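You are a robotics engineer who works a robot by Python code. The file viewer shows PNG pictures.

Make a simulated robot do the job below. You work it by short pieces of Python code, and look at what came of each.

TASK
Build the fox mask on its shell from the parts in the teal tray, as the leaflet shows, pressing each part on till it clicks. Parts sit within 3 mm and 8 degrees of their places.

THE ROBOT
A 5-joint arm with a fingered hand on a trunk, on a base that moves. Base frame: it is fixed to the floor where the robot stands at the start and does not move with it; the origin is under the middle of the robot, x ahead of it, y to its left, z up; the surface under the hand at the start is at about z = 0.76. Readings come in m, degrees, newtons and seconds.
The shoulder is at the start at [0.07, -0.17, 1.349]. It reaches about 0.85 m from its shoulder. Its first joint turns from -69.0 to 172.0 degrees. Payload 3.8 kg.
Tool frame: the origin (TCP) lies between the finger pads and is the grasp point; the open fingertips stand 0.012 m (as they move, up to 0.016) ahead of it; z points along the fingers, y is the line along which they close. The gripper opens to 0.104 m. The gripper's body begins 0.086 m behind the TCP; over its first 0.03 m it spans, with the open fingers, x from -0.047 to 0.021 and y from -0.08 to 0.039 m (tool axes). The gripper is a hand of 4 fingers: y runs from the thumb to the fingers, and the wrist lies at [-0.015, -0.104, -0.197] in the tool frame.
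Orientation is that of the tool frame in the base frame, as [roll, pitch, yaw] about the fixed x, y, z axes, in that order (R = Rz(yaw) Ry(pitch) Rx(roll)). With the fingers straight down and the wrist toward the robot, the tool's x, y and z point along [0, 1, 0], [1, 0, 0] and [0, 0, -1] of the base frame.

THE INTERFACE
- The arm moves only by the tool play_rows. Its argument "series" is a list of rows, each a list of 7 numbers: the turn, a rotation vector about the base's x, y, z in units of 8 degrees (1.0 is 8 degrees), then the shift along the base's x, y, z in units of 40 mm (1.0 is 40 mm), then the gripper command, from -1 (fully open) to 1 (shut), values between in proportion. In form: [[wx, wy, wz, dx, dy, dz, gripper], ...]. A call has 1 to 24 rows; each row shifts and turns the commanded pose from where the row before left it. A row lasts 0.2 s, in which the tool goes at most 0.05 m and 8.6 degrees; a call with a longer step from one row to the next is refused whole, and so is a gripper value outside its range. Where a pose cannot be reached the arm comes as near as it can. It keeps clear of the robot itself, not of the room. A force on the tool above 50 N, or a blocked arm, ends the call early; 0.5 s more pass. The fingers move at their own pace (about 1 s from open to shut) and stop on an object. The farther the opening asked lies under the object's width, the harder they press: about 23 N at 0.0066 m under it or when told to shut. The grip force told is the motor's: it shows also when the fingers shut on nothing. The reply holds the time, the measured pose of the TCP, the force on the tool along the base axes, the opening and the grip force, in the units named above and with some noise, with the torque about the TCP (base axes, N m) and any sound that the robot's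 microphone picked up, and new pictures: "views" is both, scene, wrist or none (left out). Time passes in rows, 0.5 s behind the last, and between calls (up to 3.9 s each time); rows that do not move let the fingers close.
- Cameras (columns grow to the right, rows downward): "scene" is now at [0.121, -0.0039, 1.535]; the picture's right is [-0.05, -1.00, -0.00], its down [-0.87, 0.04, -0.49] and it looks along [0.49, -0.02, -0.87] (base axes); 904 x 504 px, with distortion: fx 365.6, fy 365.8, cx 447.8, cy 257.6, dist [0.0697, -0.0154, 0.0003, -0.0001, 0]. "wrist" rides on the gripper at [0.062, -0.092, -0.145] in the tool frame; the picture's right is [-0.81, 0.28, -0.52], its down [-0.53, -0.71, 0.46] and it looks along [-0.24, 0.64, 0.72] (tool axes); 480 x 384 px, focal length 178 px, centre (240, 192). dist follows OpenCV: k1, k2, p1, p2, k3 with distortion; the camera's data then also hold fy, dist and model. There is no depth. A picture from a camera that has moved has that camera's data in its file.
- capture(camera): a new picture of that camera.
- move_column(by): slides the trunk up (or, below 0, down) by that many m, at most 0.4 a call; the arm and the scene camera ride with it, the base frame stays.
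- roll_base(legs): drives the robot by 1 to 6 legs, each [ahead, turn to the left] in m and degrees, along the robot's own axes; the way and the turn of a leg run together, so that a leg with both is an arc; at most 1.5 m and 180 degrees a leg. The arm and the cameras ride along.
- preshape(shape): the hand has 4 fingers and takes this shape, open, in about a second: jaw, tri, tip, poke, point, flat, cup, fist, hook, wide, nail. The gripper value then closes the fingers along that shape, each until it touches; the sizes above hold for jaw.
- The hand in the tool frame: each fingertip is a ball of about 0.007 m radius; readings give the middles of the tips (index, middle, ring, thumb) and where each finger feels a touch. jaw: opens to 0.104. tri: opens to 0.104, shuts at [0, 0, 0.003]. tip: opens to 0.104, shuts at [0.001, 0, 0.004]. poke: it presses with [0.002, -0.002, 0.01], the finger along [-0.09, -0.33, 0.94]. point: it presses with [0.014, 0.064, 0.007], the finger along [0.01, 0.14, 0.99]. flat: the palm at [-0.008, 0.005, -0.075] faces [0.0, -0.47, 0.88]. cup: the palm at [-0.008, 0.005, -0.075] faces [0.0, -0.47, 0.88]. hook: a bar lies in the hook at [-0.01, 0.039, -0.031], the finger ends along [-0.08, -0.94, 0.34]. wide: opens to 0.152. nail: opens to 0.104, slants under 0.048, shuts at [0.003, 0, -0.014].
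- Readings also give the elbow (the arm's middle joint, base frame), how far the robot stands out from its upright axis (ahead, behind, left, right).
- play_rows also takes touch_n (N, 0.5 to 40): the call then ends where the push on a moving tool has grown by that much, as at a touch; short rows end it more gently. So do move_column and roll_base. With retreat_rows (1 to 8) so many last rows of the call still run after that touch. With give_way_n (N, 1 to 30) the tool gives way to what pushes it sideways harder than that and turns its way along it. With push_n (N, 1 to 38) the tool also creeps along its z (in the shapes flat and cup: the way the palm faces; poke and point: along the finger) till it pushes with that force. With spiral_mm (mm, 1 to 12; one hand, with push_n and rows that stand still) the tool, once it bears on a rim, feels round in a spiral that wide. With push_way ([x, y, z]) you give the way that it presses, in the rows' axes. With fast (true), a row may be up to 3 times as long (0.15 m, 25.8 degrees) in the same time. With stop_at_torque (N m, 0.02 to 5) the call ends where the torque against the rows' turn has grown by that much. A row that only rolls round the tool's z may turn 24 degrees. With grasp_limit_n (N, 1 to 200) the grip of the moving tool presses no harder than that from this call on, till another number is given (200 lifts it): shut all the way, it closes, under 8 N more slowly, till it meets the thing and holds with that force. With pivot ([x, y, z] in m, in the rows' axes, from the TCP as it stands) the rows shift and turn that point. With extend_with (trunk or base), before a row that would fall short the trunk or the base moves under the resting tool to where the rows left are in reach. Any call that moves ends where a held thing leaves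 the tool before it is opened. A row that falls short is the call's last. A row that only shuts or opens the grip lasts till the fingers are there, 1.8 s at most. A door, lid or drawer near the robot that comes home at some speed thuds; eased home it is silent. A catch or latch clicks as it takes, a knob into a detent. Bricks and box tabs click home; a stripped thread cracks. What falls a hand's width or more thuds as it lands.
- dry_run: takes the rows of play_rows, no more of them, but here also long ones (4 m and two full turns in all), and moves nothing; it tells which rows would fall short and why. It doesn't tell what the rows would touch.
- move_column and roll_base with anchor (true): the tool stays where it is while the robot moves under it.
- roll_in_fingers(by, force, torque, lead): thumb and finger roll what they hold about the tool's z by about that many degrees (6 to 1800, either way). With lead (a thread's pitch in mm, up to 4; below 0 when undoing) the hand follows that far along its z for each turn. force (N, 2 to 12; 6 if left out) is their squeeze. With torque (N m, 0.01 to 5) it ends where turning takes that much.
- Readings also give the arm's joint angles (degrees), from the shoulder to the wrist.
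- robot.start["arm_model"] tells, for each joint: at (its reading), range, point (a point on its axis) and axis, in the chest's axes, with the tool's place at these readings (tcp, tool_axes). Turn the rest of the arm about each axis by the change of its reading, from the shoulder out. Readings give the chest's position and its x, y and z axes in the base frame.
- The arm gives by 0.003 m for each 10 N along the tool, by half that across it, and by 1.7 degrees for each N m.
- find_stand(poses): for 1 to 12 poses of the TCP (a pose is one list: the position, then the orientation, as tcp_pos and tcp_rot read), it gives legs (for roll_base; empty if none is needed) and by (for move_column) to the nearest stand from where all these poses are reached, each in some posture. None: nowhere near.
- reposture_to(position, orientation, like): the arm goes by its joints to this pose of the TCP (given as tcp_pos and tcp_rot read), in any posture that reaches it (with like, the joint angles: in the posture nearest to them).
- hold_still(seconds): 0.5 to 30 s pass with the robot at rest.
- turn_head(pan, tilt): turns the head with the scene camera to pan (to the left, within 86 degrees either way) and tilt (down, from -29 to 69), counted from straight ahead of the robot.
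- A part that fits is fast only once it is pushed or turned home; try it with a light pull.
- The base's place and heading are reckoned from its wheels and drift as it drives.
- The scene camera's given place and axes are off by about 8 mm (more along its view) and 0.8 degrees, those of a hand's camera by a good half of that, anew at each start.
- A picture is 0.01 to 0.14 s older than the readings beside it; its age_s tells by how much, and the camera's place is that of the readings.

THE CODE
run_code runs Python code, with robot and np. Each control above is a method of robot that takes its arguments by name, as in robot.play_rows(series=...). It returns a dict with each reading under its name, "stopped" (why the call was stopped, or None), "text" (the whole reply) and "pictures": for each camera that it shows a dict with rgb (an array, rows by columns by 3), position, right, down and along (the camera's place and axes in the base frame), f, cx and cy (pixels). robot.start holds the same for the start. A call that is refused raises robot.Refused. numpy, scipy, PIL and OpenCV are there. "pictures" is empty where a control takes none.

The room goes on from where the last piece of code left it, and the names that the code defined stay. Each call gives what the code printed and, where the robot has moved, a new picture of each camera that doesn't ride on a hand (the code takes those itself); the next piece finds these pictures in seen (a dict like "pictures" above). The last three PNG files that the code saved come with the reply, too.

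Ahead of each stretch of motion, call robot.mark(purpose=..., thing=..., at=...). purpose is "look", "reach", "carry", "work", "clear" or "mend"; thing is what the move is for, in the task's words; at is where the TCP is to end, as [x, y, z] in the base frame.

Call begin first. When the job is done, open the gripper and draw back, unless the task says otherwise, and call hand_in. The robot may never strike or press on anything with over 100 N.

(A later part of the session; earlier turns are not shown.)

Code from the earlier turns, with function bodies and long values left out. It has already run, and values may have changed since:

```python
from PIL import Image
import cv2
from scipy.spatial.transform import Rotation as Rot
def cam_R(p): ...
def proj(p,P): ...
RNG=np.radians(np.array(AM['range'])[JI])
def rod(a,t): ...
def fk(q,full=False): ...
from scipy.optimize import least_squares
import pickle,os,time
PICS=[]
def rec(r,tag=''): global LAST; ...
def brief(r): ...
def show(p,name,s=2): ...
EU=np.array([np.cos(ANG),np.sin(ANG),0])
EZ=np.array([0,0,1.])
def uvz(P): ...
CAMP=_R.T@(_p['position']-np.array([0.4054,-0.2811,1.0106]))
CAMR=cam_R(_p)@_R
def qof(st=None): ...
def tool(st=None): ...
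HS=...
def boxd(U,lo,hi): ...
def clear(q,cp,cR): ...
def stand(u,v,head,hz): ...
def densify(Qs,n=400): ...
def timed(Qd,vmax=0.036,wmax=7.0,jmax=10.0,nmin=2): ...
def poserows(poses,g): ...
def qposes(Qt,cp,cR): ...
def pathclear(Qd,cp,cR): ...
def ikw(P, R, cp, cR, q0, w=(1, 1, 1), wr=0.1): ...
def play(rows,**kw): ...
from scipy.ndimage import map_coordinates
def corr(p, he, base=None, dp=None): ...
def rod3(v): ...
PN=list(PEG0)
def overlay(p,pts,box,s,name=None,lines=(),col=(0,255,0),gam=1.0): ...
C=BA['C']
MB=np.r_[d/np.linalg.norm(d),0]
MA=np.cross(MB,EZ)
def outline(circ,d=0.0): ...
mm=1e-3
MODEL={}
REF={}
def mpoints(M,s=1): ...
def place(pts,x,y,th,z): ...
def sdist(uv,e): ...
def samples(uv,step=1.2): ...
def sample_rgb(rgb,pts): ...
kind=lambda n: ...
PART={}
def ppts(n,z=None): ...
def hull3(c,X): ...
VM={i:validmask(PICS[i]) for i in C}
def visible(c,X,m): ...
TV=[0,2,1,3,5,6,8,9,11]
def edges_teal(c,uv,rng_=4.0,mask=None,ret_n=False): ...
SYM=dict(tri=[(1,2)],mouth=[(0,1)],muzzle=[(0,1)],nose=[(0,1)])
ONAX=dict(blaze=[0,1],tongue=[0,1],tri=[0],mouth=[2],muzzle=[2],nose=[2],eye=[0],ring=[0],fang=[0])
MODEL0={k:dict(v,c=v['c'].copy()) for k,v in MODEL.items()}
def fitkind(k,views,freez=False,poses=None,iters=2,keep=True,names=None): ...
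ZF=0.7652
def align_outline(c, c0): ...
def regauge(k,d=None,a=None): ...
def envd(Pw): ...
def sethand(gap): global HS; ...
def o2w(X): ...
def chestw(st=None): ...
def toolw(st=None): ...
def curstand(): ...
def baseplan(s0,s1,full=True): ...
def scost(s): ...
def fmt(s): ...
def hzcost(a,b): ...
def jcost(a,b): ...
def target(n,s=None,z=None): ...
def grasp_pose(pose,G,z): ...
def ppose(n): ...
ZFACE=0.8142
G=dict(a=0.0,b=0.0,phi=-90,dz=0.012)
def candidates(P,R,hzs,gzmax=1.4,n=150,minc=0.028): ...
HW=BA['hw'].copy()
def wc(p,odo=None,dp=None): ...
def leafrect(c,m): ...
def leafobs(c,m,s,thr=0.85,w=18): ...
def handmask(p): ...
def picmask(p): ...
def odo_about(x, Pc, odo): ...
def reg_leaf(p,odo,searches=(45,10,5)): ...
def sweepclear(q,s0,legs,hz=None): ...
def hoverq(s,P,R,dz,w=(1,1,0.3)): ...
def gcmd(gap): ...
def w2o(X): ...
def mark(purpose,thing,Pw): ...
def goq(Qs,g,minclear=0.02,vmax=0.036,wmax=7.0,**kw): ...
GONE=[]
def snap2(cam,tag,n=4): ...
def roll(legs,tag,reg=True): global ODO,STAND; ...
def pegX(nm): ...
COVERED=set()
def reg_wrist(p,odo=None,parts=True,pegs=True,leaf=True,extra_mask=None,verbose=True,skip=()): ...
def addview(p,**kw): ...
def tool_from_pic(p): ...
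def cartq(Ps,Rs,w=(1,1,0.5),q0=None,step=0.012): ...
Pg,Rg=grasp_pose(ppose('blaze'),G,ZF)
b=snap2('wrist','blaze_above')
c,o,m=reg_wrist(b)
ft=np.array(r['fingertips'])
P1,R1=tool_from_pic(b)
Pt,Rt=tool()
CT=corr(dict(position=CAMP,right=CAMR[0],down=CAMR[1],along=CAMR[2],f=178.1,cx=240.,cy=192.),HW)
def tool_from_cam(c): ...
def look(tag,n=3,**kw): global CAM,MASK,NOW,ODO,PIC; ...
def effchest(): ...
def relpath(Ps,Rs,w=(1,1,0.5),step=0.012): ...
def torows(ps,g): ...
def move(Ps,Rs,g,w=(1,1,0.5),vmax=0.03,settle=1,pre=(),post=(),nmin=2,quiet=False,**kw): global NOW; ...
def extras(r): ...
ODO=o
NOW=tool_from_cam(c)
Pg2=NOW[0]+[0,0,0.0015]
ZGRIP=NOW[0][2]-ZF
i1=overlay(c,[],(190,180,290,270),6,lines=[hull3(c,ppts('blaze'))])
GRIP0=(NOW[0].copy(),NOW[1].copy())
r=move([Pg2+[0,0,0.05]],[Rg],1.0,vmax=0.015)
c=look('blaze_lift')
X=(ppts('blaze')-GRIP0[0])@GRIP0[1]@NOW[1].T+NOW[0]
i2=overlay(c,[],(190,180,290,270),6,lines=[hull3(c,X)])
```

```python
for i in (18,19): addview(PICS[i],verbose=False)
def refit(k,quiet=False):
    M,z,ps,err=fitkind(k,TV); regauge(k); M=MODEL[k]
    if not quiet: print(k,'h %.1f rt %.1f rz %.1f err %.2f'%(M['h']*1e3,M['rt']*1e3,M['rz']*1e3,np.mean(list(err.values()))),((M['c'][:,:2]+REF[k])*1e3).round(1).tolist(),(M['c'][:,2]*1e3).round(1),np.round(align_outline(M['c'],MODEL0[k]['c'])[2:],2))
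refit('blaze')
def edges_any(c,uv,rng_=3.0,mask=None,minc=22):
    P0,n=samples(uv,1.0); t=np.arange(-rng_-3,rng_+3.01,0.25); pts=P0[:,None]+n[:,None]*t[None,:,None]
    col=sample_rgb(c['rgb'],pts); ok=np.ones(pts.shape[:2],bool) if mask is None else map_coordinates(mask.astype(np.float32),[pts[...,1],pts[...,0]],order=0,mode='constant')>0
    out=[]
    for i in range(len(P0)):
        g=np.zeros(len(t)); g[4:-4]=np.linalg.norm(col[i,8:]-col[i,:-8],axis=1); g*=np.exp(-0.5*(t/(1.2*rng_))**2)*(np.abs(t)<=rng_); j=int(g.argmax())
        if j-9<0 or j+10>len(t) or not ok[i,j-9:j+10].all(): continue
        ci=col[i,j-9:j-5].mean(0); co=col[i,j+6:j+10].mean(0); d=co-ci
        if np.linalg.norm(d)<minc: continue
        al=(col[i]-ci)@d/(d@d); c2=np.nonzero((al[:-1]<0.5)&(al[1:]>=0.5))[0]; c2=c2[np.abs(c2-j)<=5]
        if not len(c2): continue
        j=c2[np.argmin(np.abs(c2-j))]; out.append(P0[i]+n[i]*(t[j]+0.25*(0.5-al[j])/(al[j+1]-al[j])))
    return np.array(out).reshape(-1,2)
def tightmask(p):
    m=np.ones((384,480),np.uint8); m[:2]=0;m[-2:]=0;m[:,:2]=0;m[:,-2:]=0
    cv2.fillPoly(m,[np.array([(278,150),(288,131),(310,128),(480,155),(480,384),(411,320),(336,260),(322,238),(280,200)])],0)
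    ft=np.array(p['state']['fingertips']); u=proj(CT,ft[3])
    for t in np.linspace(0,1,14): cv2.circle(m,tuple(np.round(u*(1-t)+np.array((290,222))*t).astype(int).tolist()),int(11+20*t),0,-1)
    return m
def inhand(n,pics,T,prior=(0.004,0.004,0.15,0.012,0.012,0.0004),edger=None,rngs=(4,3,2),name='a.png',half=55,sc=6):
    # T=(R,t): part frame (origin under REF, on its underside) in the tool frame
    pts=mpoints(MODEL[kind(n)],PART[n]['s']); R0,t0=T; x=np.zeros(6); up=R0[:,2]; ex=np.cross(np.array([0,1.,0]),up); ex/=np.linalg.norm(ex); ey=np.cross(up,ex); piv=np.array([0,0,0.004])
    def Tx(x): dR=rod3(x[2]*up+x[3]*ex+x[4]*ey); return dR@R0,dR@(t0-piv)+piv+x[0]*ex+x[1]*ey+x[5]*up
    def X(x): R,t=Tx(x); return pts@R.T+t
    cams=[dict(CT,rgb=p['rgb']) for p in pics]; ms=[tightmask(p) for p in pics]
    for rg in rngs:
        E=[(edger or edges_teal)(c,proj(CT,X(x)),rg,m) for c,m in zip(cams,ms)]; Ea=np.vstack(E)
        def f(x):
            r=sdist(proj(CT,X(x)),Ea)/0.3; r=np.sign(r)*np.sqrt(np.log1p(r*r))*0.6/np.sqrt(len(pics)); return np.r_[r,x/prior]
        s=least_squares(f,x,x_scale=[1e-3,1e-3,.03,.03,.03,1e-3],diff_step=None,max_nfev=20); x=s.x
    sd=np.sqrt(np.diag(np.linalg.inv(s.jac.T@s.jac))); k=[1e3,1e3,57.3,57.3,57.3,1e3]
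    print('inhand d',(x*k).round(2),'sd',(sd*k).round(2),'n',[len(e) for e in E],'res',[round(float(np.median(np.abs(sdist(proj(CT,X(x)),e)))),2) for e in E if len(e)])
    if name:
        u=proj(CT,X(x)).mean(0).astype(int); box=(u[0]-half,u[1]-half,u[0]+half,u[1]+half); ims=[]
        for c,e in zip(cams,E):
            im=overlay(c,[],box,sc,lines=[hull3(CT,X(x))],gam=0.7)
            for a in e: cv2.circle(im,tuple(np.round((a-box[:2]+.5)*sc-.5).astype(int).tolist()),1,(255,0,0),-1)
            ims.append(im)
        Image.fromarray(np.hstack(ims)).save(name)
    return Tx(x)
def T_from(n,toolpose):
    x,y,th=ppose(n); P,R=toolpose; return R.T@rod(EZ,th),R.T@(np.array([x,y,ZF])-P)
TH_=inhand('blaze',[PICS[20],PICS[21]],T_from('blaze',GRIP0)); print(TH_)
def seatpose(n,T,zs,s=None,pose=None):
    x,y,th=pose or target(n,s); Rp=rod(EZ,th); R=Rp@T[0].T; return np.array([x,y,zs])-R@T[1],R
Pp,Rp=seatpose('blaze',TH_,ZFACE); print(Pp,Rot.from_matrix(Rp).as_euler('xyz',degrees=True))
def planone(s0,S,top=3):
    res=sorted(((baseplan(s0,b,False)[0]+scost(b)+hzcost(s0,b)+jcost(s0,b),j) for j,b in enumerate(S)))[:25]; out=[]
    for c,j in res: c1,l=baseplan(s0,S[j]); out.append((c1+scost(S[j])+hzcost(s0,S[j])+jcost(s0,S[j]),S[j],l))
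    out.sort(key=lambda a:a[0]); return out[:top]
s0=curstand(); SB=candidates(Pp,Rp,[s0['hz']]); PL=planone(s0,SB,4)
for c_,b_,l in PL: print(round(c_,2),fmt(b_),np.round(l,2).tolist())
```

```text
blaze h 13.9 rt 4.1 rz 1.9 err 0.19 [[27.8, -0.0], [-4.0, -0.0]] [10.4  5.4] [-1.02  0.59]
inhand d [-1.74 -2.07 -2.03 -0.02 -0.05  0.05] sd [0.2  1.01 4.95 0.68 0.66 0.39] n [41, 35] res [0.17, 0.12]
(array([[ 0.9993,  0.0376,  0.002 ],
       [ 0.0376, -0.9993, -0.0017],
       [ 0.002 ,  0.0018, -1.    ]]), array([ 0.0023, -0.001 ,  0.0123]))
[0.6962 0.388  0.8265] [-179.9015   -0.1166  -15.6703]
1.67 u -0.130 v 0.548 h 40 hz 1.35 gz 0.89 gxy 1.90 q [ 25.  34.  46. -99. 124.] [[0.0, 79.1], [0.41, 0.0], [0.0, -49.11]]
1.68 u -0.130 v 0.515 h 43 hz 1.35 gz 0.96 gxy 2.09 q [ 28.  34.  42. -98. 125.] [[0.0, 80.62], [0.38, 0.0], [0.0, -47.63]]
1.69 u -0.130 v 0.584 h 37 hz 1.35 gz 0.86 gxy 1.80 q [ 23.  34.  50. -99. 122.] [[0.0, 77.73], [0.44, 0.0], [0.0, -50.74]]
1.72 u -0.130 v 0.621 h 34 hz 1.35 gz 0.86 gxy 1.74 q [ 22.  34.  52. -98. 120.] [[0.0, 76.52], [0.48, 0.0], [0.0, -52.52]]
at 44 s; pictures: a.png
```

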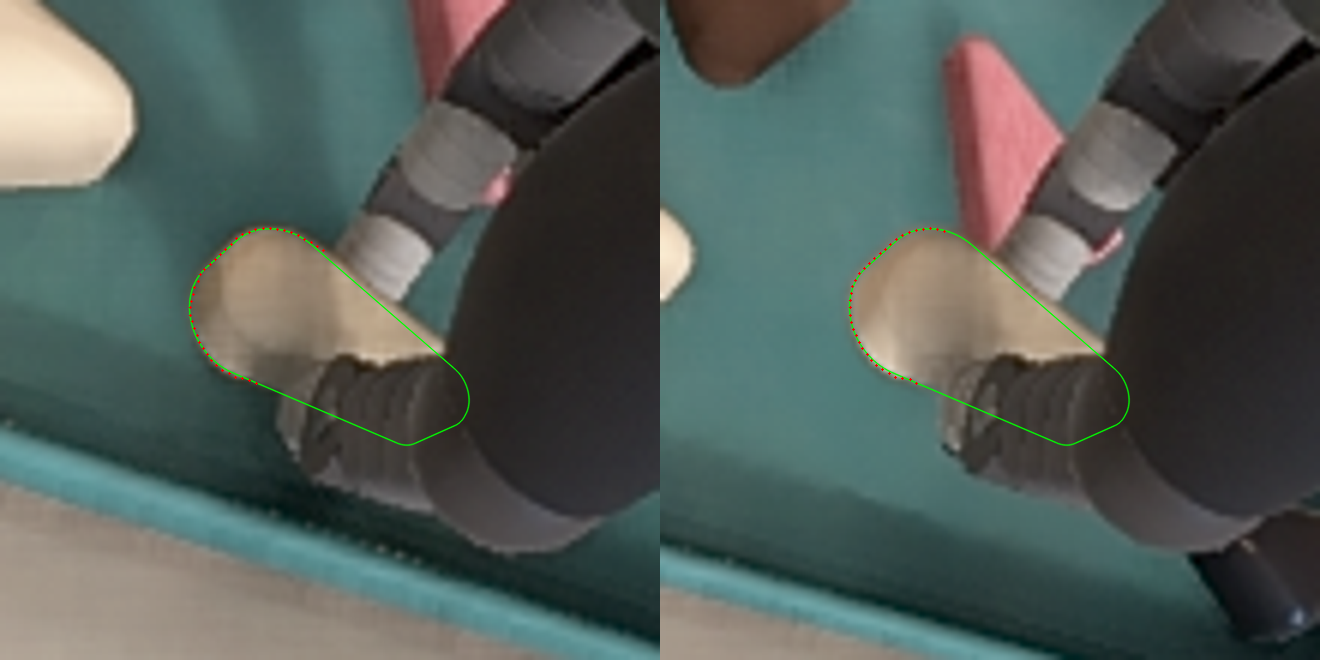

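```python
def lm(f,x,steps,iters=12,lam=0.1):
    x=np.array(x,float); steps=np.broadcast_to(steps,x.shape).astype(float); r=f(x)
    for it in range(iters):
        J=np.stack([(f(x+np.eye(len(x))[j]*steps)-f(x-np.eye(len(x))[j]*steps))/2 for j in range(len(x))],1); A=J.T@J; g=J.T@r
        for k in range(7):
            dx=-np.linalg.solve(A+lam*(np.diag(np.diag(A))*0.01+1e-9*np.eye(len(x))),g)*steps; r2=f(x+dx)
            if r2@r2<r@r: break
            lam*=6
        else: break
        gain=r@r-r2@r2; x=x+dx; r=r2; lam=max(lam/6,1e-4)
        if gain<1e-3: break
    return x,r,np.sqrt(np.diag(np.linalg.inv(A+1e-12*np.eye(len(x)))))*steps
def fitkind(k,views,freez=False,poses=None,iters=2,keep=True,names=None):
    names=names or [n for n in PART if kind(n)==k]; M0=MODEL0[k]; nc=len(M0['c'])
    poses=poses or {n:(PART[n]['x'],PART[n]['y'],PART[n]['th'],PART[n]['s']) for n in names}
    x=np.r_[MODEL[k]['c'].ravel()*1e3,MODEL[k]['h']*1e3,MODEL[k]['rt']*1e3,MODEL[k]['rz']*1e3,0,np.concatenate([[poses[n][0]*1e3,poses[n][1]*1e3,np.degrees(poses[n][2])] for n in names])]
    o=3*nc+4
    def un(x):
        c=x[:3*nc].reshape(-1,3)*mm; c=c.copy()
        for a,b in SYM.get(k,[]): c[b]=c[a]*[1,-1,1]
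        for a in ONAX.get(k,[]): c[a,1]=0
        if nc==1: c[0,0]=0
        M=dict(c=c,h=x[3*nc]*mm,rt=abs(x[3*nc+1])*mm,rz=min(abs(x[3*nc+2]),x[3*nc]-1)*mm,rb=0.0005)
        return M,ZF+x[3*nc+3]*mm,{n:(x[o+3*j]*mm,x[o+3*j+1]*mm,np.radians(x[o+3*j+2])) for j,n in enumerate(names)}
    x00=x.copy()
    for it in range(iters):
        M,z,ps=un(x); E={}
        for n in names:
            X=place(mpoints(M,poses[n][3]),*ps[n],z)
            for i in views:
                if i in C and n not in PICS[i].get('gone',()) and n not in PICS[i].get('moved',()) and visible(C[i],X,VM[i]):
                    e=edges_teal(C[i],proj(C[i],X),2.5,VM[i])
                    if len(e)>8: E[n,i]=e
        def f(x):
            M,z,ps=un(x); pts=mpoints(M); X={n:place(pts*[1,poses[n][3],1],*ps[n],z) for n in names}
            r=np.concatenate([sdist(proj(C[i],X[n]),e) for (n,i),e in E.items()]); r=np.sign(r)*np.sqrt(2*0.09*(np.sqrt(1+r*r/0.09)-1))
            return np.r_[r,(x[:3*nc]-M0['c'].ravel()*1e3)*0.12,(x[3*nc+1]-M0['rt']*1e3)*0.1,(x[3*nc+2]-M0['rz']*1e3)*0.1,x[3*nc+3]*(0.01 if freez else 20),(x[o:]-x00[o:])*0.01]
        x,r,sd=lm(f,x,0.15,6)
    M,z,ps=un(x); pts=mpoints(M); err={(n,i):np.mean(np.minimum(np.abs(sdist(proj(C[i],place(pts*[1,poses[n][3],1],*ps[n],z)),e)),1)) for (n,i),e in E.items()}
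    if keep:
        MODEL[k]=M
        for n in names: PART[n].update(x=ps[n][0],y=ps[n][1],th=ps[n][2],s=poses[n][3])
    return M,z,ps,err
refit('blaze')
def inhand(n,pics,T,prior=(0.004,0.004,0.12,0.012,0.012,0.0004),edger=None,rngs=(4,3,2),name='a.png',half=55,sc=6,touch=True):
    M=MODEL[kind(n)]; pts=mpoints(M,PART[n]['s']); O=outline(M['c'])*[1,PART[n]['s']]*1e3; R0,t0=T; x=np.zeros(6); up=R0[:,2]; ex=np.cross(np.array([0,1.,0]),up); ex/=np.linalg.norm(ex); ey=np.cross(up,ex); piv=np.array([0,0,0.004])
    def Tx(x): dR=rod3(x[2]*up+x[3]*ex+x[4]*ey); return dR@R0,dR@(t0-piv)+piv+x[0]*ex+x[1]*ey+x[5]*up
    def X(x): R,t=Tx(x); return pts@R.T+t
    tc=[np.array([p['state']['touch'][0],p['state']['touch'][3]]) for p in pics if p['state'].get('touch') and p['state']['touch'][0] and p['state']['touch'][3]]
    tc=np.mean(tc,0) if tc and touch else None
    def tdist(x): R,t=Tx(x); return sdist(O,((tc-t)@R)[:,:2]*1e3)
    cams=[dict(CT,rgb=p['rgb']) for p in pics]; ms=[tightmask(p) for p in pics]
    for rg in rngs:
        E=[(edger or edges_any)(c,proj(CT,X(x)),rg,m) for c,m in zip(cams,ms)]; Ea=np.vstack(E)
        def f(x):
            r=sdist(proj(CT,X(x)),Ea)/0.35; r=np.sign(r)*np.sqrt(np.log1p(r*r))*0.7/np.sqrt(len(pics))
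            return np.r_[r,x/prior,[] if tc is None else np.diff(tdist(x))/1.2]
        x,r,sd=lm(f,x,[1e-4,1e-4,.003,.003,.003,1e-4])
    k=[1e3,1e3,57.3,57.3,57.3,1e3]
    print('inhand d',(x*k).round(2),'sd',(sd*k).round(2),'n',[len(e) for e in E],'res',[round(float(np.median(np.abs(sdist(proj(CT,X(x)),e)))),2) for e in E if len(e)],'touch',None if tc is None else tdist(x).round(1))
    if name:
        u=proj(CT,X(x)).mean(0).astype(int); box=(u[0]-half,u[1]-half,u[0]+half,u[1]+half); ims=[]
        for c,e in zip(cams,E):
            im=overlay(c,[],box,sc,lines=[hull3(CT,X(x))],gam=0.7)
            for a in e: cv2.circle(im,tuple(np.round((a-box[:2]+.5)*sc-.5).astype(int).tolist()),1,(255,0,0),-1)
            ims.append(im)
        Image.fromarray(np.hstack(ims)).save(name)
    return Tx(x)
TH_=inhand('blaze',[PICS[20],PICS[21]],T_from('blaze',GRIP0)); print(TH_)
```

```text
blaze h 14.1 rt 4.6 rz 2.1 err 0.19 [[27.8, -0.0], [-4.0, -0.0]] [10.4  5.4] [-1.02  0.59]
inhand d [-1.61 -1.    3.17 -0.08 -0.09 -0.03] sd [0.15 0.4  1.95 0.68 0.66 0.36] n [58, 58] res [0.21, 0.15] touch [ 0.5 -0.3]
(array([[ 0.9986, -0.0536,  0.0028],
       [-0.0536, -0.9986, -0.0008],
       [ 0.0028,  0.0006, -1.    ]]), array([ 0.0022, -0.    ,  0.0124]))
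at 44 s; pictures: a.png
```

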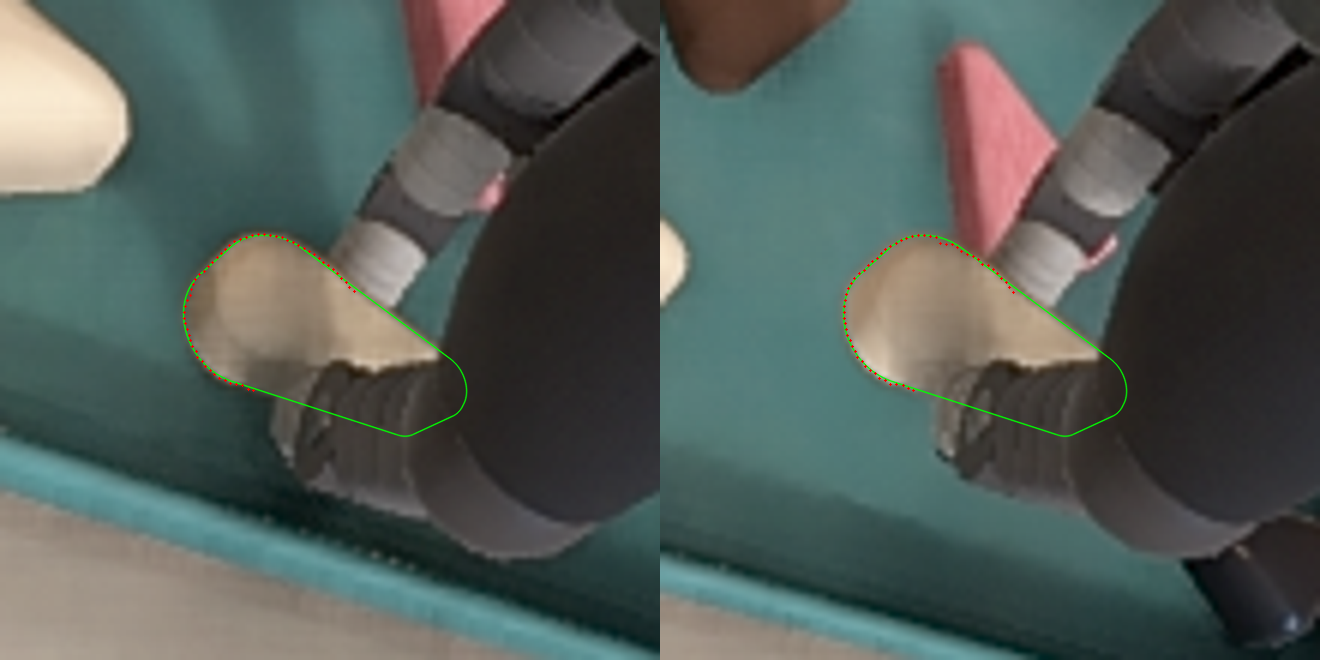

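```python
def tightmask(p):
    m=np.ones((384,480),np.uint8); m[:2]=0;m[-2:]=0;m[:,:2]=0;m[:,-2:]=0
    cv2.fillPoly(m,[np.array([(284,150),(288,131),(310,128),(480,155),(480,384),(411,320),(336,260),(322,238),(285,200)])],0)
    ft=np.array(p['state']['fingertips']); u=proj(CT,ft[3]); d=u-np.array([234.,243.])
    cv2.fillPoly(m,[np.round(np.array([(292,178),(277,191),(268,207),(264,226),(262,250),(275,262),(290,258),(326,232),(320,180)])+d*np.array([.1,.35,.5,.55,.6,.6,.5,.1,0])[:,None]).astype(np.int32)],0)
    for t in np.linspace(0,1,14): cv2.circle(m,tuple(np.round((u+[3,0])*(1-t)+(np.array((270,247))+0.6*d)*t).astype(int).tolist()),int(round(11+2*t)),0,-1)
    return m
def handmask(p):
    m=cv2.erode(tightmask(p),np.ones((5,5))); u=proj(CT,np.array(p['state']['fingertips'])[0])
    for t in np.linspace(0,1,14): cv2.circle(m,tuple(np.round(u*(1-t)+np.array((292,160))*t).astype(int).tolist()),int(10+9*t),0,-1)
    return m
ims=[]
for i in (17,19,21):
    im=PICS[i]['rgb'].copy(); im=(255*(im/255.)**0.6).astype(np.uint8); m=tightmask(PICS[i]); im[(cv2.dilate(m,np.ones((3,3)))-m)>0]=(255,255,0); ims.append(cv2.resize(im[160:290,200:330],None,fx=3.5,fy=3.5,interpolation=cv2.INTER_NEAREST))
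Image.fromarray(np.hstack(ims)).save('b.png')
TH_=inhand('blaze',[PICS[20],PICS[21]],T_from('blaze',GRIP0)); print(TH_)
```

```text
inhand d [-1.61 -1.05  3.15 -0.11 -0.09  0.  ] sd [0.15 0.26 0.83 0.68 0.66 0.35] n [74, 74] res [0.21, 0.16] touch [ 0.5 -0.4]
(array([[ 0.9986, -0.0534,  0.0028],
       [-0.0534, -0.9986, -0.0003],
       [ 0.0028,  0.0002, -1.    ]]), array([ 0.0022, -0.0001,  0.0124]))
at 44 s; pictures: b.png, a.png
```

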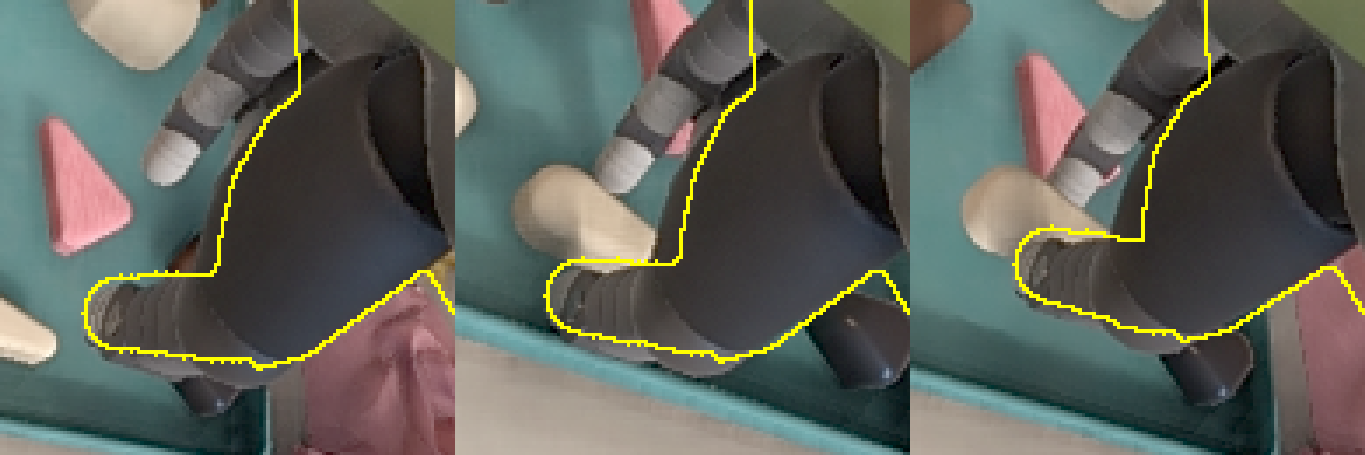

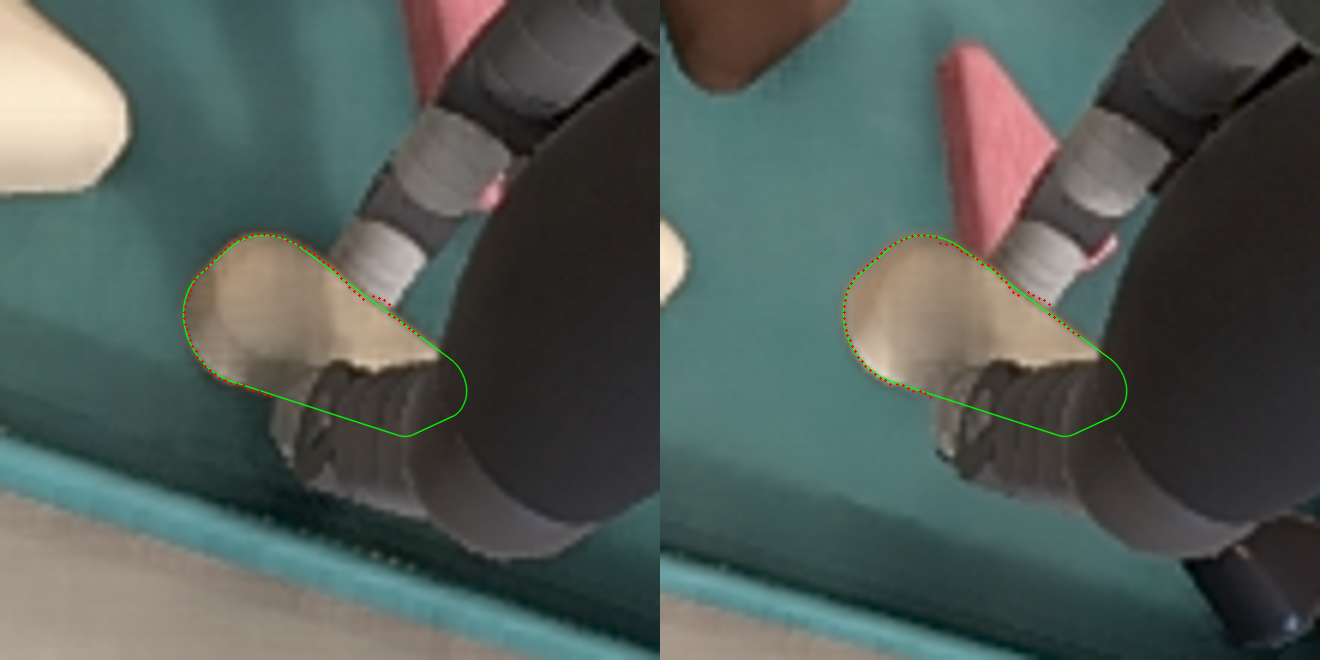

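```python
def tightmask(p):
    m=np.ones((384,480),np.uint8); m[:2]=0;m[-2:]=0;m[:,:2]=0;m[:,-2:]=0
    cv2.fillPoly(m,[np.array([(284,150),(288,131),(310,128),(480,155),(480,384),(411,320),(336,260),(322,238),(285,200)])],0)
    ft=np.array(p['state']['fingertips']); u=proj(CT,ft[3]); d=u-np.array([234.,243.])
    cv2.fillPoly(m,[np.round(np.array([(290,178),(274,190),(264,207),(258,226),(258,255),(275,267),(292,262),(326,234),(320,180)])+d*np.array([.1,.35,.5,.55,.6,.6,.5,.1,0])[:,None]).astype(np.int32)],0)
    for t in np.linspace(0,1,14): cv2.circle(m,tuple(np.round((u+[3,2])*(1-t)+(np.array((270,250))+0.6*d)*t).astype(int).tolist()),int(round(11.5+3*t)),0,-1)
    return m
_envd0=envd
def envd(Pw):
    out=_envd0(Pw)
    if 'muzzle' not in GONE: out['table']=np.minimum(out['table'],boxd(uvz(Pw),(0.6,-0.045,0.7),(0.69,0.05,0.822)))
    return out
def setheld(n=None,T=None,gap=0.03):
    global HS
    sethand(gap)
    if n:
        M=MODEL[kind(n)]; c=M['c']; P=np.c_[c[:,:2]*[1,PART[n]['s']],np.minimum(c[:,2],0.01)]; HS=np.vstack([np.c_[P@T[0].T+T[1],np.minimum(c[:,2],0.01)],HS])
def stp(s): return stand(s['u'],s['v'],s['h'],s['hz'])
def armpath(qa,qb,cp,cR,zsafe,need=0.022):
    # joint-linear path, lifted (and drawn back) where needed; returns knots, clearance, length
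    best=None; za=(cR@fk(qa)[0]+cp)[2]; zb=(cR@fk(qb)[0]+cp)[2]
    for lift,back in ((None,0),(0,0),(0.025,0),(0,0.05),(0.05,0),(0.025,0.05),(0,0.1),(0.08,0.03),(0.04,0.1)):
        K=[qa]
        if lift is not None:
          for t in (0.15,0.32,0.5,0.68,0.85):
            q=qa+(qb-qa)*t; p,R=fk(q); P=cR@p+cp; b=np.sin(np.pi*t)**0.6
            zmin=(za+(zb-za)*t)*(1-b)+(zsafe+lift)*b; dP=EZ*max(0,zmin-P[2])-EU*back*b
            if np.linalg.norm(dP)>1e-4:
                s=least_squares(lambda x:np.r_[30*(cR@fk(x)[0]+cp-P-dP),(x-q)*[0.3,0.3,0.3,0.3,1]],np.clip(q,RNG[:,0]+.06,RNG[:,1]-.06),bounds=(RNG[:,0]+.05,RNG[:,1]-.05)); q=s.x
            K.append(q)
        K.append(qb); Qd=densify(K,21); cl=np.array([min(clear(q,cp,cR).values()) for q in Qd])
        req=np.minimum(need,np.minimum(cl[0]-0.002+0.012*np.arange(21),cl[-1]-0.002+0.012*np.arange(21)[::-1])); ex=(cl-req).min()
        L=np.abs(np.diff(Qd,axis=0)).max(1).sum()
        if best is None or ex>best[1]: best=(K[1:],ex,L)
        if ex>=0: return K[1:],ex,L
    return best
def hoverq(s,P,R,dz,w=(1,1,0.3)):
    q=s['q']
    for z in np.linspace(0,dz,4)[1:]: q,e,d=ikw(P+[0,0,z],R,*stp(s),q,w=w)
    return q,e,d
def transport(s0,q0,s1,q1,legs,zc=0.888):
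    hzc=max(s0['hz'],s1['hz']); cp0,cR0=stp(dict(s0,hz=hzc)); cp1,cR1=stp(dict(s1,hz=hzc))  # trunk is up while arm and base move
    def raised(q,cp,cR,z,back=0):
        p,R=fk(q); P=cR@p+cp; dP=EZ*max(0,z-P[2]); r=(P-cp)*[1,1,0]; dP=dP-back*r/np.linalg.norm(r)
        if np.linalg.norm(dP)<1e-4: return q
        return least_squares(lambda x:np.r_[30*(cR@fk(x)[0]+cp-P-dP),(x-q)*0.3,Rot.from_matrix(fk(x)[1]@R.T).as_rotvec()*[1,1,0.2]],np.clip(q,RNG[:,0]+.06,RNG[:,1]-.06),bounds=(RNG[:,0]+.05,RNG[:,1]-.05)).x
    cands=[q1,q0]+[raised(q0+(q1-q0)*t,cp0,cR0,z,bk) for t in(1,0,0.5,0.25,0.75) for z in(zc,zc+0.03) for bk in(0,0.06,0.13)]
    res=[]
    for k,qc in enumerate(cands):
        sw=min(sweepclear(qc,s0,legs,hzc).values()) if legs else 1
        if sw<0.028: continue
        res.append((np.abs(qc-q0).max()+np.abs(q1-qc).max()+0.25*(k>1)+0.001*k,qc,sw))
    res.sort(key=lambda a:a[0])
    for c,qc,sw in res[:10]:
        A=armpath(q0,qc,cp0,cR0,zc) if np.abs(qc-q0).max()>1e-6 else ([],0,0); B=armpath(qc,q1,cp1,cR1,zc) if np.abs(qc-q1).max()>1e-6 else ([],0,0)
        if A[1]>=0 and B[1]>=0: return dict(A=A[0],B=B[0],qc=qc,legs=legs,sw=sw,hzc=hzc,s1=s1,L=(A[2],B[2]))
    print('no transport',len(res)); return None
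def showtr(T): print('carry q',np.degrees(T['qc']).round(),'sweep',T['sw'],'knots',len(T['A']),len(T['B']),'len',np.degrees(T['L']).round(),'legs',np.round(T['legs'],2).tolist(),'|',fmt(T['s1']))
setheld('blaze',TH_,0.016)
Pp,Rp=seatpose('blaze',TH_,ZFACE); s0=curstand(); SB=candidates(Pp,Rp,[s0['hz']]); c_,SP,legs=planone(s0,SB,1)[0]
q1,e,d=hoverq(SP,Pp,Rp,0.045); print(e,np.degrees(q1))
t=time.time(); TR=transport(s0,qof(),SP,q1,legs); showtr(TR); print(time.time()-t)
for K,s,qa in((TR['A'],s0,qof()),(TR['B'],SP,TR['qc'])):
    if K: Qt=timed(densify([qa]+K)); print(pathclear(Qt,*stp(s))); print(np.array([np.r_[uvz(p),np.degrees(np.arccos(-R[2,2]))] for p,R in qposes(Qt,*stp(s))]).round(3))
```

```text
[-2.18    0.6951  1.4212] [  24.097    35.6068   56.3697 -109.1016  123.2702]
carry q [-39.  49. 127. -60.  66.] sweep 0.041 knots 1 6 len [11. 72.] legs [[0.0, 77.75], [0.44, 0.0], [0.0, -50.76]] | u -0.130 v 0.583 h 37 hz 1.35 gz 0.90 gxy 1.96 q [ 27.  34.  45. -99. 125.]
2.289388656616211
{'table': 0.026, 'shell': 0.398, 'shelf': 0.243, 'leaf': 0.421, 'wall': 0.477}
[[ 0.43  -0.008  0.829  0.829]
 [ 0.431 -0.009  0.84   1.297]
 [ 0.432 -0.01   0.862  2.186]
 [ 0.431 -0.008  0.88   2.823]
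 [ 0.43  -0.008  0.888  3.076]]
{'table': 0.069, 'shell': 0.024, 'shelf': 0.261, 'leaf': 0.187, 'wall': 0.316}
[[0.337 0.634 0.888 3.076]
 [0.351 0.631 0.887 3.791]
 [0.378 0.625 0.886 5.087]
 [0.404 0.619 0.887 6.209]
 [0.427 0.613 0.888 7.041]
 [0.447 0.607 0.888 7.441]
 [0.465 0.601 0.887 7.641]
 [0.481 0.596 0.888 7.815]
 [0.495 0.591 0.888 7.841]
 [0.507 0.586 0.888 7.742]
 [0.518 0.582 0.888 7.565]
 [0.527 0.578 0.888 7.318]
 [0.534 0.575 0.888 6.953]
 [0.54  0.573 0.887 6.474]
 [0.544 0.572 0.887 5.905]
 [0.547 0.572 0.886 5.251]
 [0.548 0.572 0.885 4.51 ]
 [0.548 0.575 0.882 3.702]
 [0.546 0.58  0.878 2.899]
 [0.542 0.585 0.874 2.411]
 [0.54  0.587 0.872 2.281]]
at 44 s; pictures: none, as the robot has not moved
```

```python
def column(hz):
    d=hz-curstand()['hz']
    if abs(d)>0.004: r=rec(robot.move_column(by=float(d))); print('column',round(d,3),r['stopped'] or '')
def do_transport(TR,g,P,R,dz,tag,g2=None):
    global NOW
    s1=TR['s1']; column(TR['hzc'])
    if TR['A']: 
        r=goq(TR['A'],g,minclear=None); assert not r['stopped'],r['stopped']
    if TR['legs']:
        r,p=roll(TR['legs'],tag); assert not r['stopped'],r['stopped']
    s=dict(curstand(),q=s1['q'],hz=s1['hz']); s['q'],e0,d=ikw(P,R,*stp(s),s1['q'],w=(1,1,0.5)); q1,e,d=hoverq(s,P,R,dz); print('residual at the target',e0.round(2))
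    cp,cR=chestw()
    if np.abs(q1-qof()).max()>0.035:
        K,ex,L=armpath(qof(),q1,cp,cR,0.888); assert ex>-0.006,ex
        r=goq(K,g if g2 is None else g2,minclear=None); assert not r['stopped'],r['stopped']
    column(s1['hz']); NOW=toolw()
def heldpts(n,T,tp=None):
    P,R=tp or NOW; return (mpoints(MODEL[kind(n)],PART[n]['s'])@T[0].T+T[1])@R.T+P
def seatpts(n,zs,s=None,pose=None): return place(mpoints(MODEL[kind(n)],s or PART[n]['s']),*(pose or target(n,s)),zs)
def showplace(n,T,zs,name='b.png',half=70,sc=6,pose=None,pegs=None):
    u=proj(CAM,(heldpts(n,T).mean(0)+seatpts(n,zs,pose=pose).mean(0))/2).astype(int)
    overlay(CAM,[pegX(k) for k in PN if k not in COVERED] if pegs is None else pegs,(u[0]-half,u[1]-half,u[0]+half,u[1]+half),sc,name,lines=[hull3(CAM,heldpts(n,T)),hull3(CAM,seatpts(n,zs,pose=pose))],gam=0.8)
mark('carry','cream blaze',Pp)
do_transport(TR,1.0,Pp,Rp,0.045,'blaze_place'); brief(LAST)
c=look('blaze_hover'); show(PIC,'c.png'); TH2=inhand('blaze',[PIC],TH_,prior=(0.002,0.002,0.05,0.012,0.012,0.0004)); showplace('blaze',TH2,ZFACE); print((NOW[0]-Pp)*1e3)
```

```text
err mm [1.8 0.8 0.7] deg [ 0.15 -0.23  0.04] dq [ 0.1 -0.   0.   0.2  0.1] rows 4 
scene reg n 104 e 0.07 shift mm -0.3 2.7 deg -0.21 | stand u -0.134 v 0.589 h 36.8
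residual at the target [ 0.06 -0.02 -0.01]
err mm [ 0.4  0.4 -1.2] deg [ 0.04 -0.23  0.14] dq [0.1 0.  0.  0.  0.1] rows 20 
tcp_pos [0.6991, 0.3779, 0.8714] | tcp_rot [177.8, -0.4, -20.3] | ft_force [0.0, 0.0, -0.9] | finger_gap 0.0123 | gripper_force 15.0 | joint [24.7, 36.0, 0.0, 55.1, 0.0, -108.3, 123.0] | robot [0.0613, 0.5969, 36.3] | chest [0.0615, 0.5971, 1.3504] 
    touch : [[0.0008, 0.0088, 0.0043], None, None, [0.0019, -0.0093, 0.0027]]
    joints allow a turn about the tool's z of : [10.0, -30.0]
reg 23 x [-0.85 -1.88  0.19  0.16 -0.01  0.27] parts 13 leaf 34 pegs 14 res [0.24, 0.04, 0.19]
inhand d [-1.12 -0.31 -1.85 -0.01  0.15  0.05] sd [0.15 0.28 0.86 0.68 0.66 0.36] n [69] res [0.16] touch [0.8 0.5]
[ 0.662  -0.4986 46.9617]
at 58 s; pictures: scene, c.png, a.png, b.png
```

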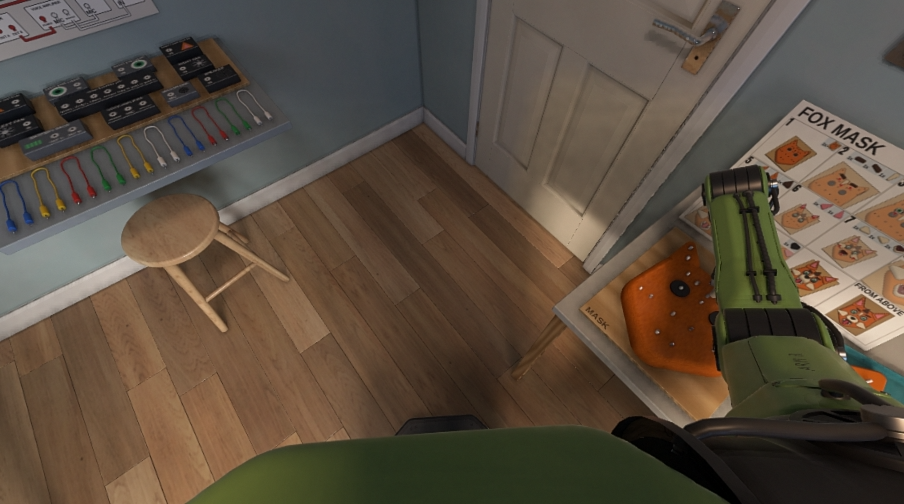

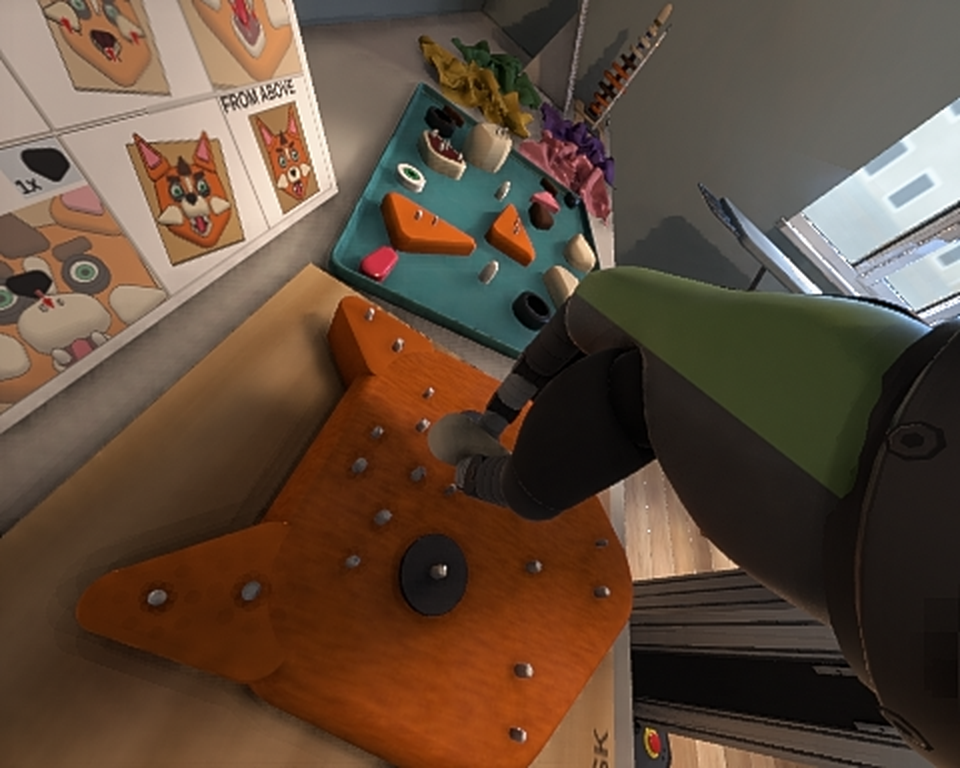

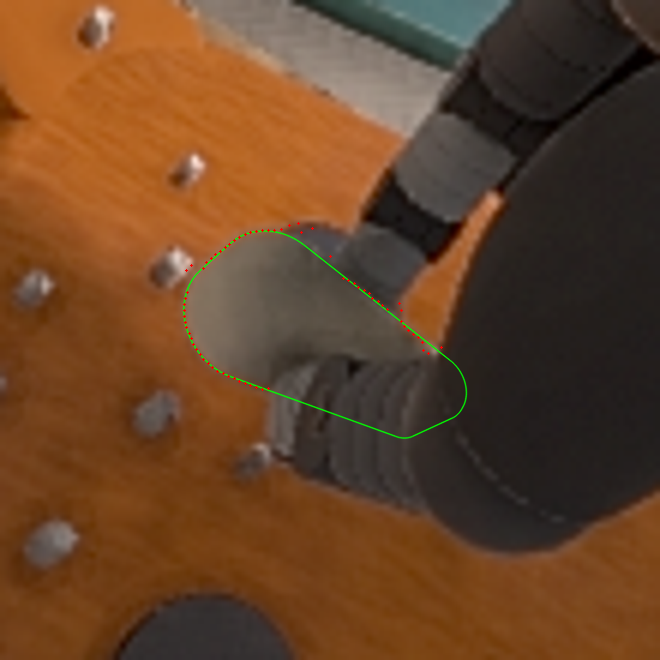

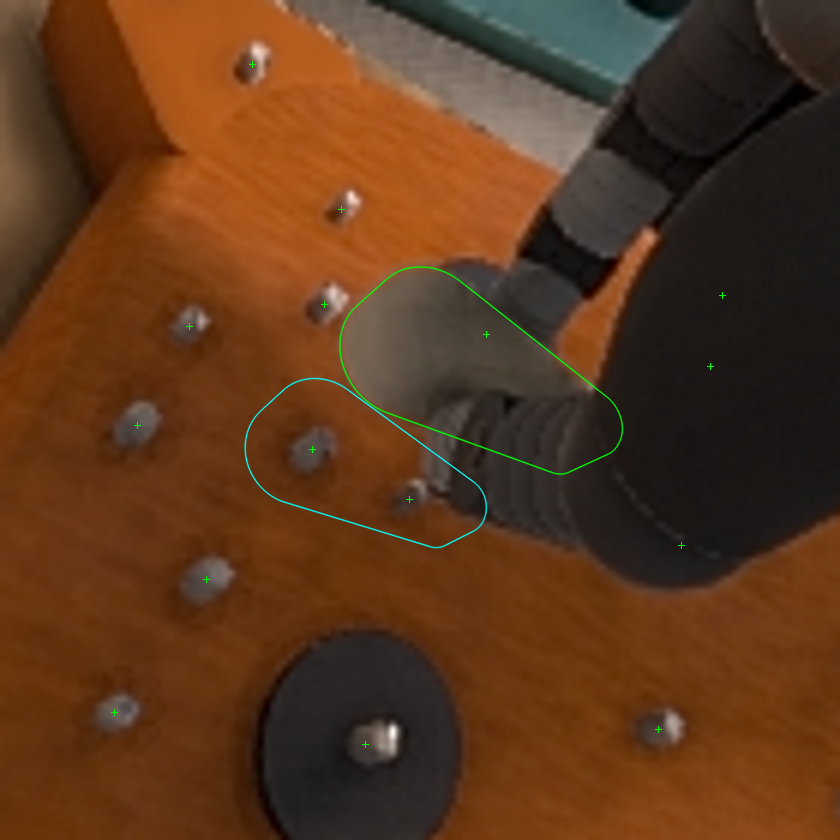

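```python
TH_=TH2; Pp,Rp=seatpose('blaze',TH_,ZFACE)
def seatmove(n,T,zs,h,g,s=None,pose=None,dxy=(0,0),**kw):
    # put the part's own reference point over its seat at height h, absorbing the five-joint residual in the turn
    x,y,th=pose or target(n,s); P,R=seatpose(n,T,zs,s,pose); P=P+[dxy[0],dxy[1],h]
    Qs,e,cp,cR=relpath([P],[R]); Ra=cR@fk(Qs[-1])[1]; P=np.array([x+dxy[0],y+dxy[1],zs+h])-Ra@T[1]
    return move([P],[R],g,**kw)
def seaterr(n,T,zs,s=None,pose=None):
    x,y,th=pose or target(n,s); P,R=NOW; d=P+R@T[1]-[x,y,zs]; e=Rot.from_matrix(R@T[0]@rod(EZ,th).T).as_rotvec(degrees=True)
    print('seat error mm (up,left,z)',np.round([d@MA*1e3,d@MB*1e3,d[2]*1e3],2),'deg (about up,left,z)',np.round([e@MA,e@MB,e[2]],1)); return d
r=seatmove('blaze',TH_,ZFACE,0.012,1.0,vmax=0.015)
c=look('blaze_near',parts=False); TH_=inhand('blaze',[PIC],TH_,prior=(0.002,0.002,0.03,0.012,0.012,0.0004)); showplace('blaze',TH_,ZFACE); seaterr('blaze',TH_,ZFACE)
```

```text
move res [-0.37  0.12  0.06] reading-plan mm [-1.8 -1.6 -0.9] F [-0.4, -0.7, -0.4] gap 0.0123 14.7 |  {'touch': [[0.0011, 0.0092, 0.0036], None, None, [0.0017, -0.0094, 0.0029]], "joints allow a turn about the tool's z of": [20.0, -30.0]}
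reg 24 x [ 0.19 -0.17 -0.01  0.17  0.09  1.42] parts 0 leaf 26 pegs 13 res [0.11, 0.21]
inhand d [ 0.2   0.18  1.6  -0.09 -0.16  0.16] sd [0.14 0.27 0.71 0.68 0.64 0.35] n [71] res [0.19] touch [1.  0.6]
seat error mm (up,left,z) [-0.32 -0.08 11.99] deg (about up,left,z) [-0.4  0.2  1.5]
at 59 s; pictures: scene, a.png, b.png
```

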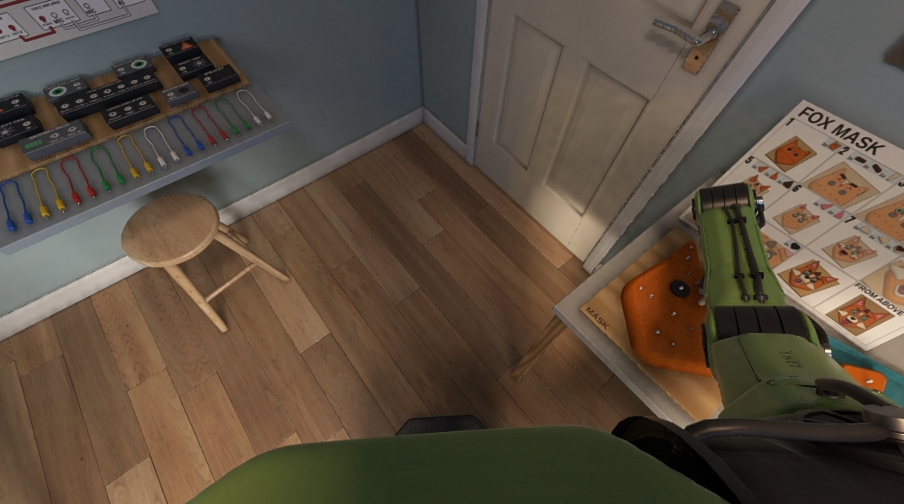

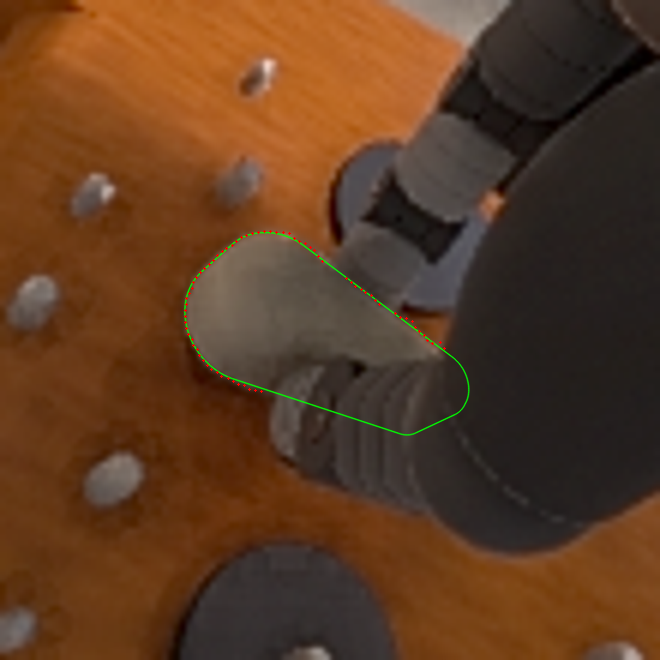

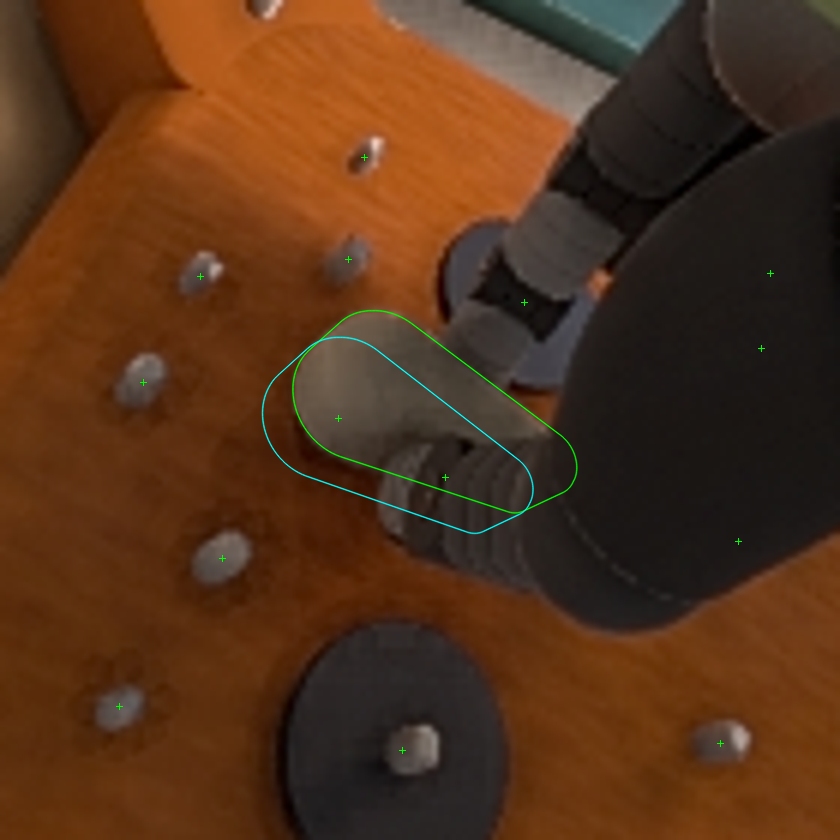

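```python
mark('work','cream blaze',Pp)
r=seatmove('blaze',TH_,ZFACE,-0.002,1.0,vmax=0.002,touch_n=4,settle=0); print(r['text'])
c=look('blaze_touch',parts=False); T2=inhand('blaze',[PIC],TH_,prior=(0.002,0.002,0.03,0.03,0.03,0.0004)); seaterr('blaze',T2,ZFACE)
```

```text
move res [ 0.41 -0.15 -0.05] reading-plan mm [-0.  -1.3 -0.8] F [0.9, -2.1, 3.5] gap 0.0123 14.9 |  {'touch': [[0.001, 0.0091, 0.0039], None, None, [0.0008, -0.0094, 0.0026]], "joints allow a turn about the tool's z of": [10.0, -40.0], 'heard': 'snap'}
time_s: 61.2
tcp_pos: [0.6987, 0.3784, 0.8235]
tcp_rot: [-179.8, -0.2, -21.4]
ft_force: [0.9, -2.1, 3.5]
torque: [-0.03, 0.01, 0.04]
finger_gap: 0.0123
gripper_force: 14.9
shape: tip
fingertips: [[0.0009, 0.0115, 0.0044], [-0.0077, -0.0019, -0.0595], [-0.0245, -0.0038, -0.0652], [-0.0002, -0.0141, 0.0031]]
touch: [[0.001, 0.0091, 0.0039], -, -, [0.0008, -0.0094, 0.0026]]
joint angles: [27.0, 33.7, 0.0, 43.2, 0.0, -97.6, 124.7]
elbow: [0.4541, 0.4431, 1.1114]
joints allow a turn about the tool's z of: [10.0, -40.0]
trunk travel left (down, up): [-0.802, 0.138]
robot x, y, heading: [0.0613, 0.5969, 36.3]
stands out: [0.525, 0.272, 0.309, 0.593]
chest position: [0.0614, 0.5971, 1.3504]
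chest axes: [[0.8073, 0.5902, 0.0001], [-0.5902, 0.8073, 0.0002], [0.0, -0.0003, 1.0]]
head pan, tilt: [-2.8, 60.7]
heard: snap
reg 25 x [1.37 0.69 0.02 0.14 0.05 0.12] parts 0 leaf 21 pegs 12 res [0.12, 0.25]
inhand d [ 0.26  0.39  0.74 -0.09 -0.33  0.24] sd [0.15 0.26 0.88 1.64 1.22 0.35] n [73] res [0.17] touch [0.5 1.1]
seat error mm (up,left,z) [ 0.32 -0.52 -0.2 ] deg (about up,left,z) [0.5 0.4 0.6]
at 61 s; pictures: scene, a.png
```

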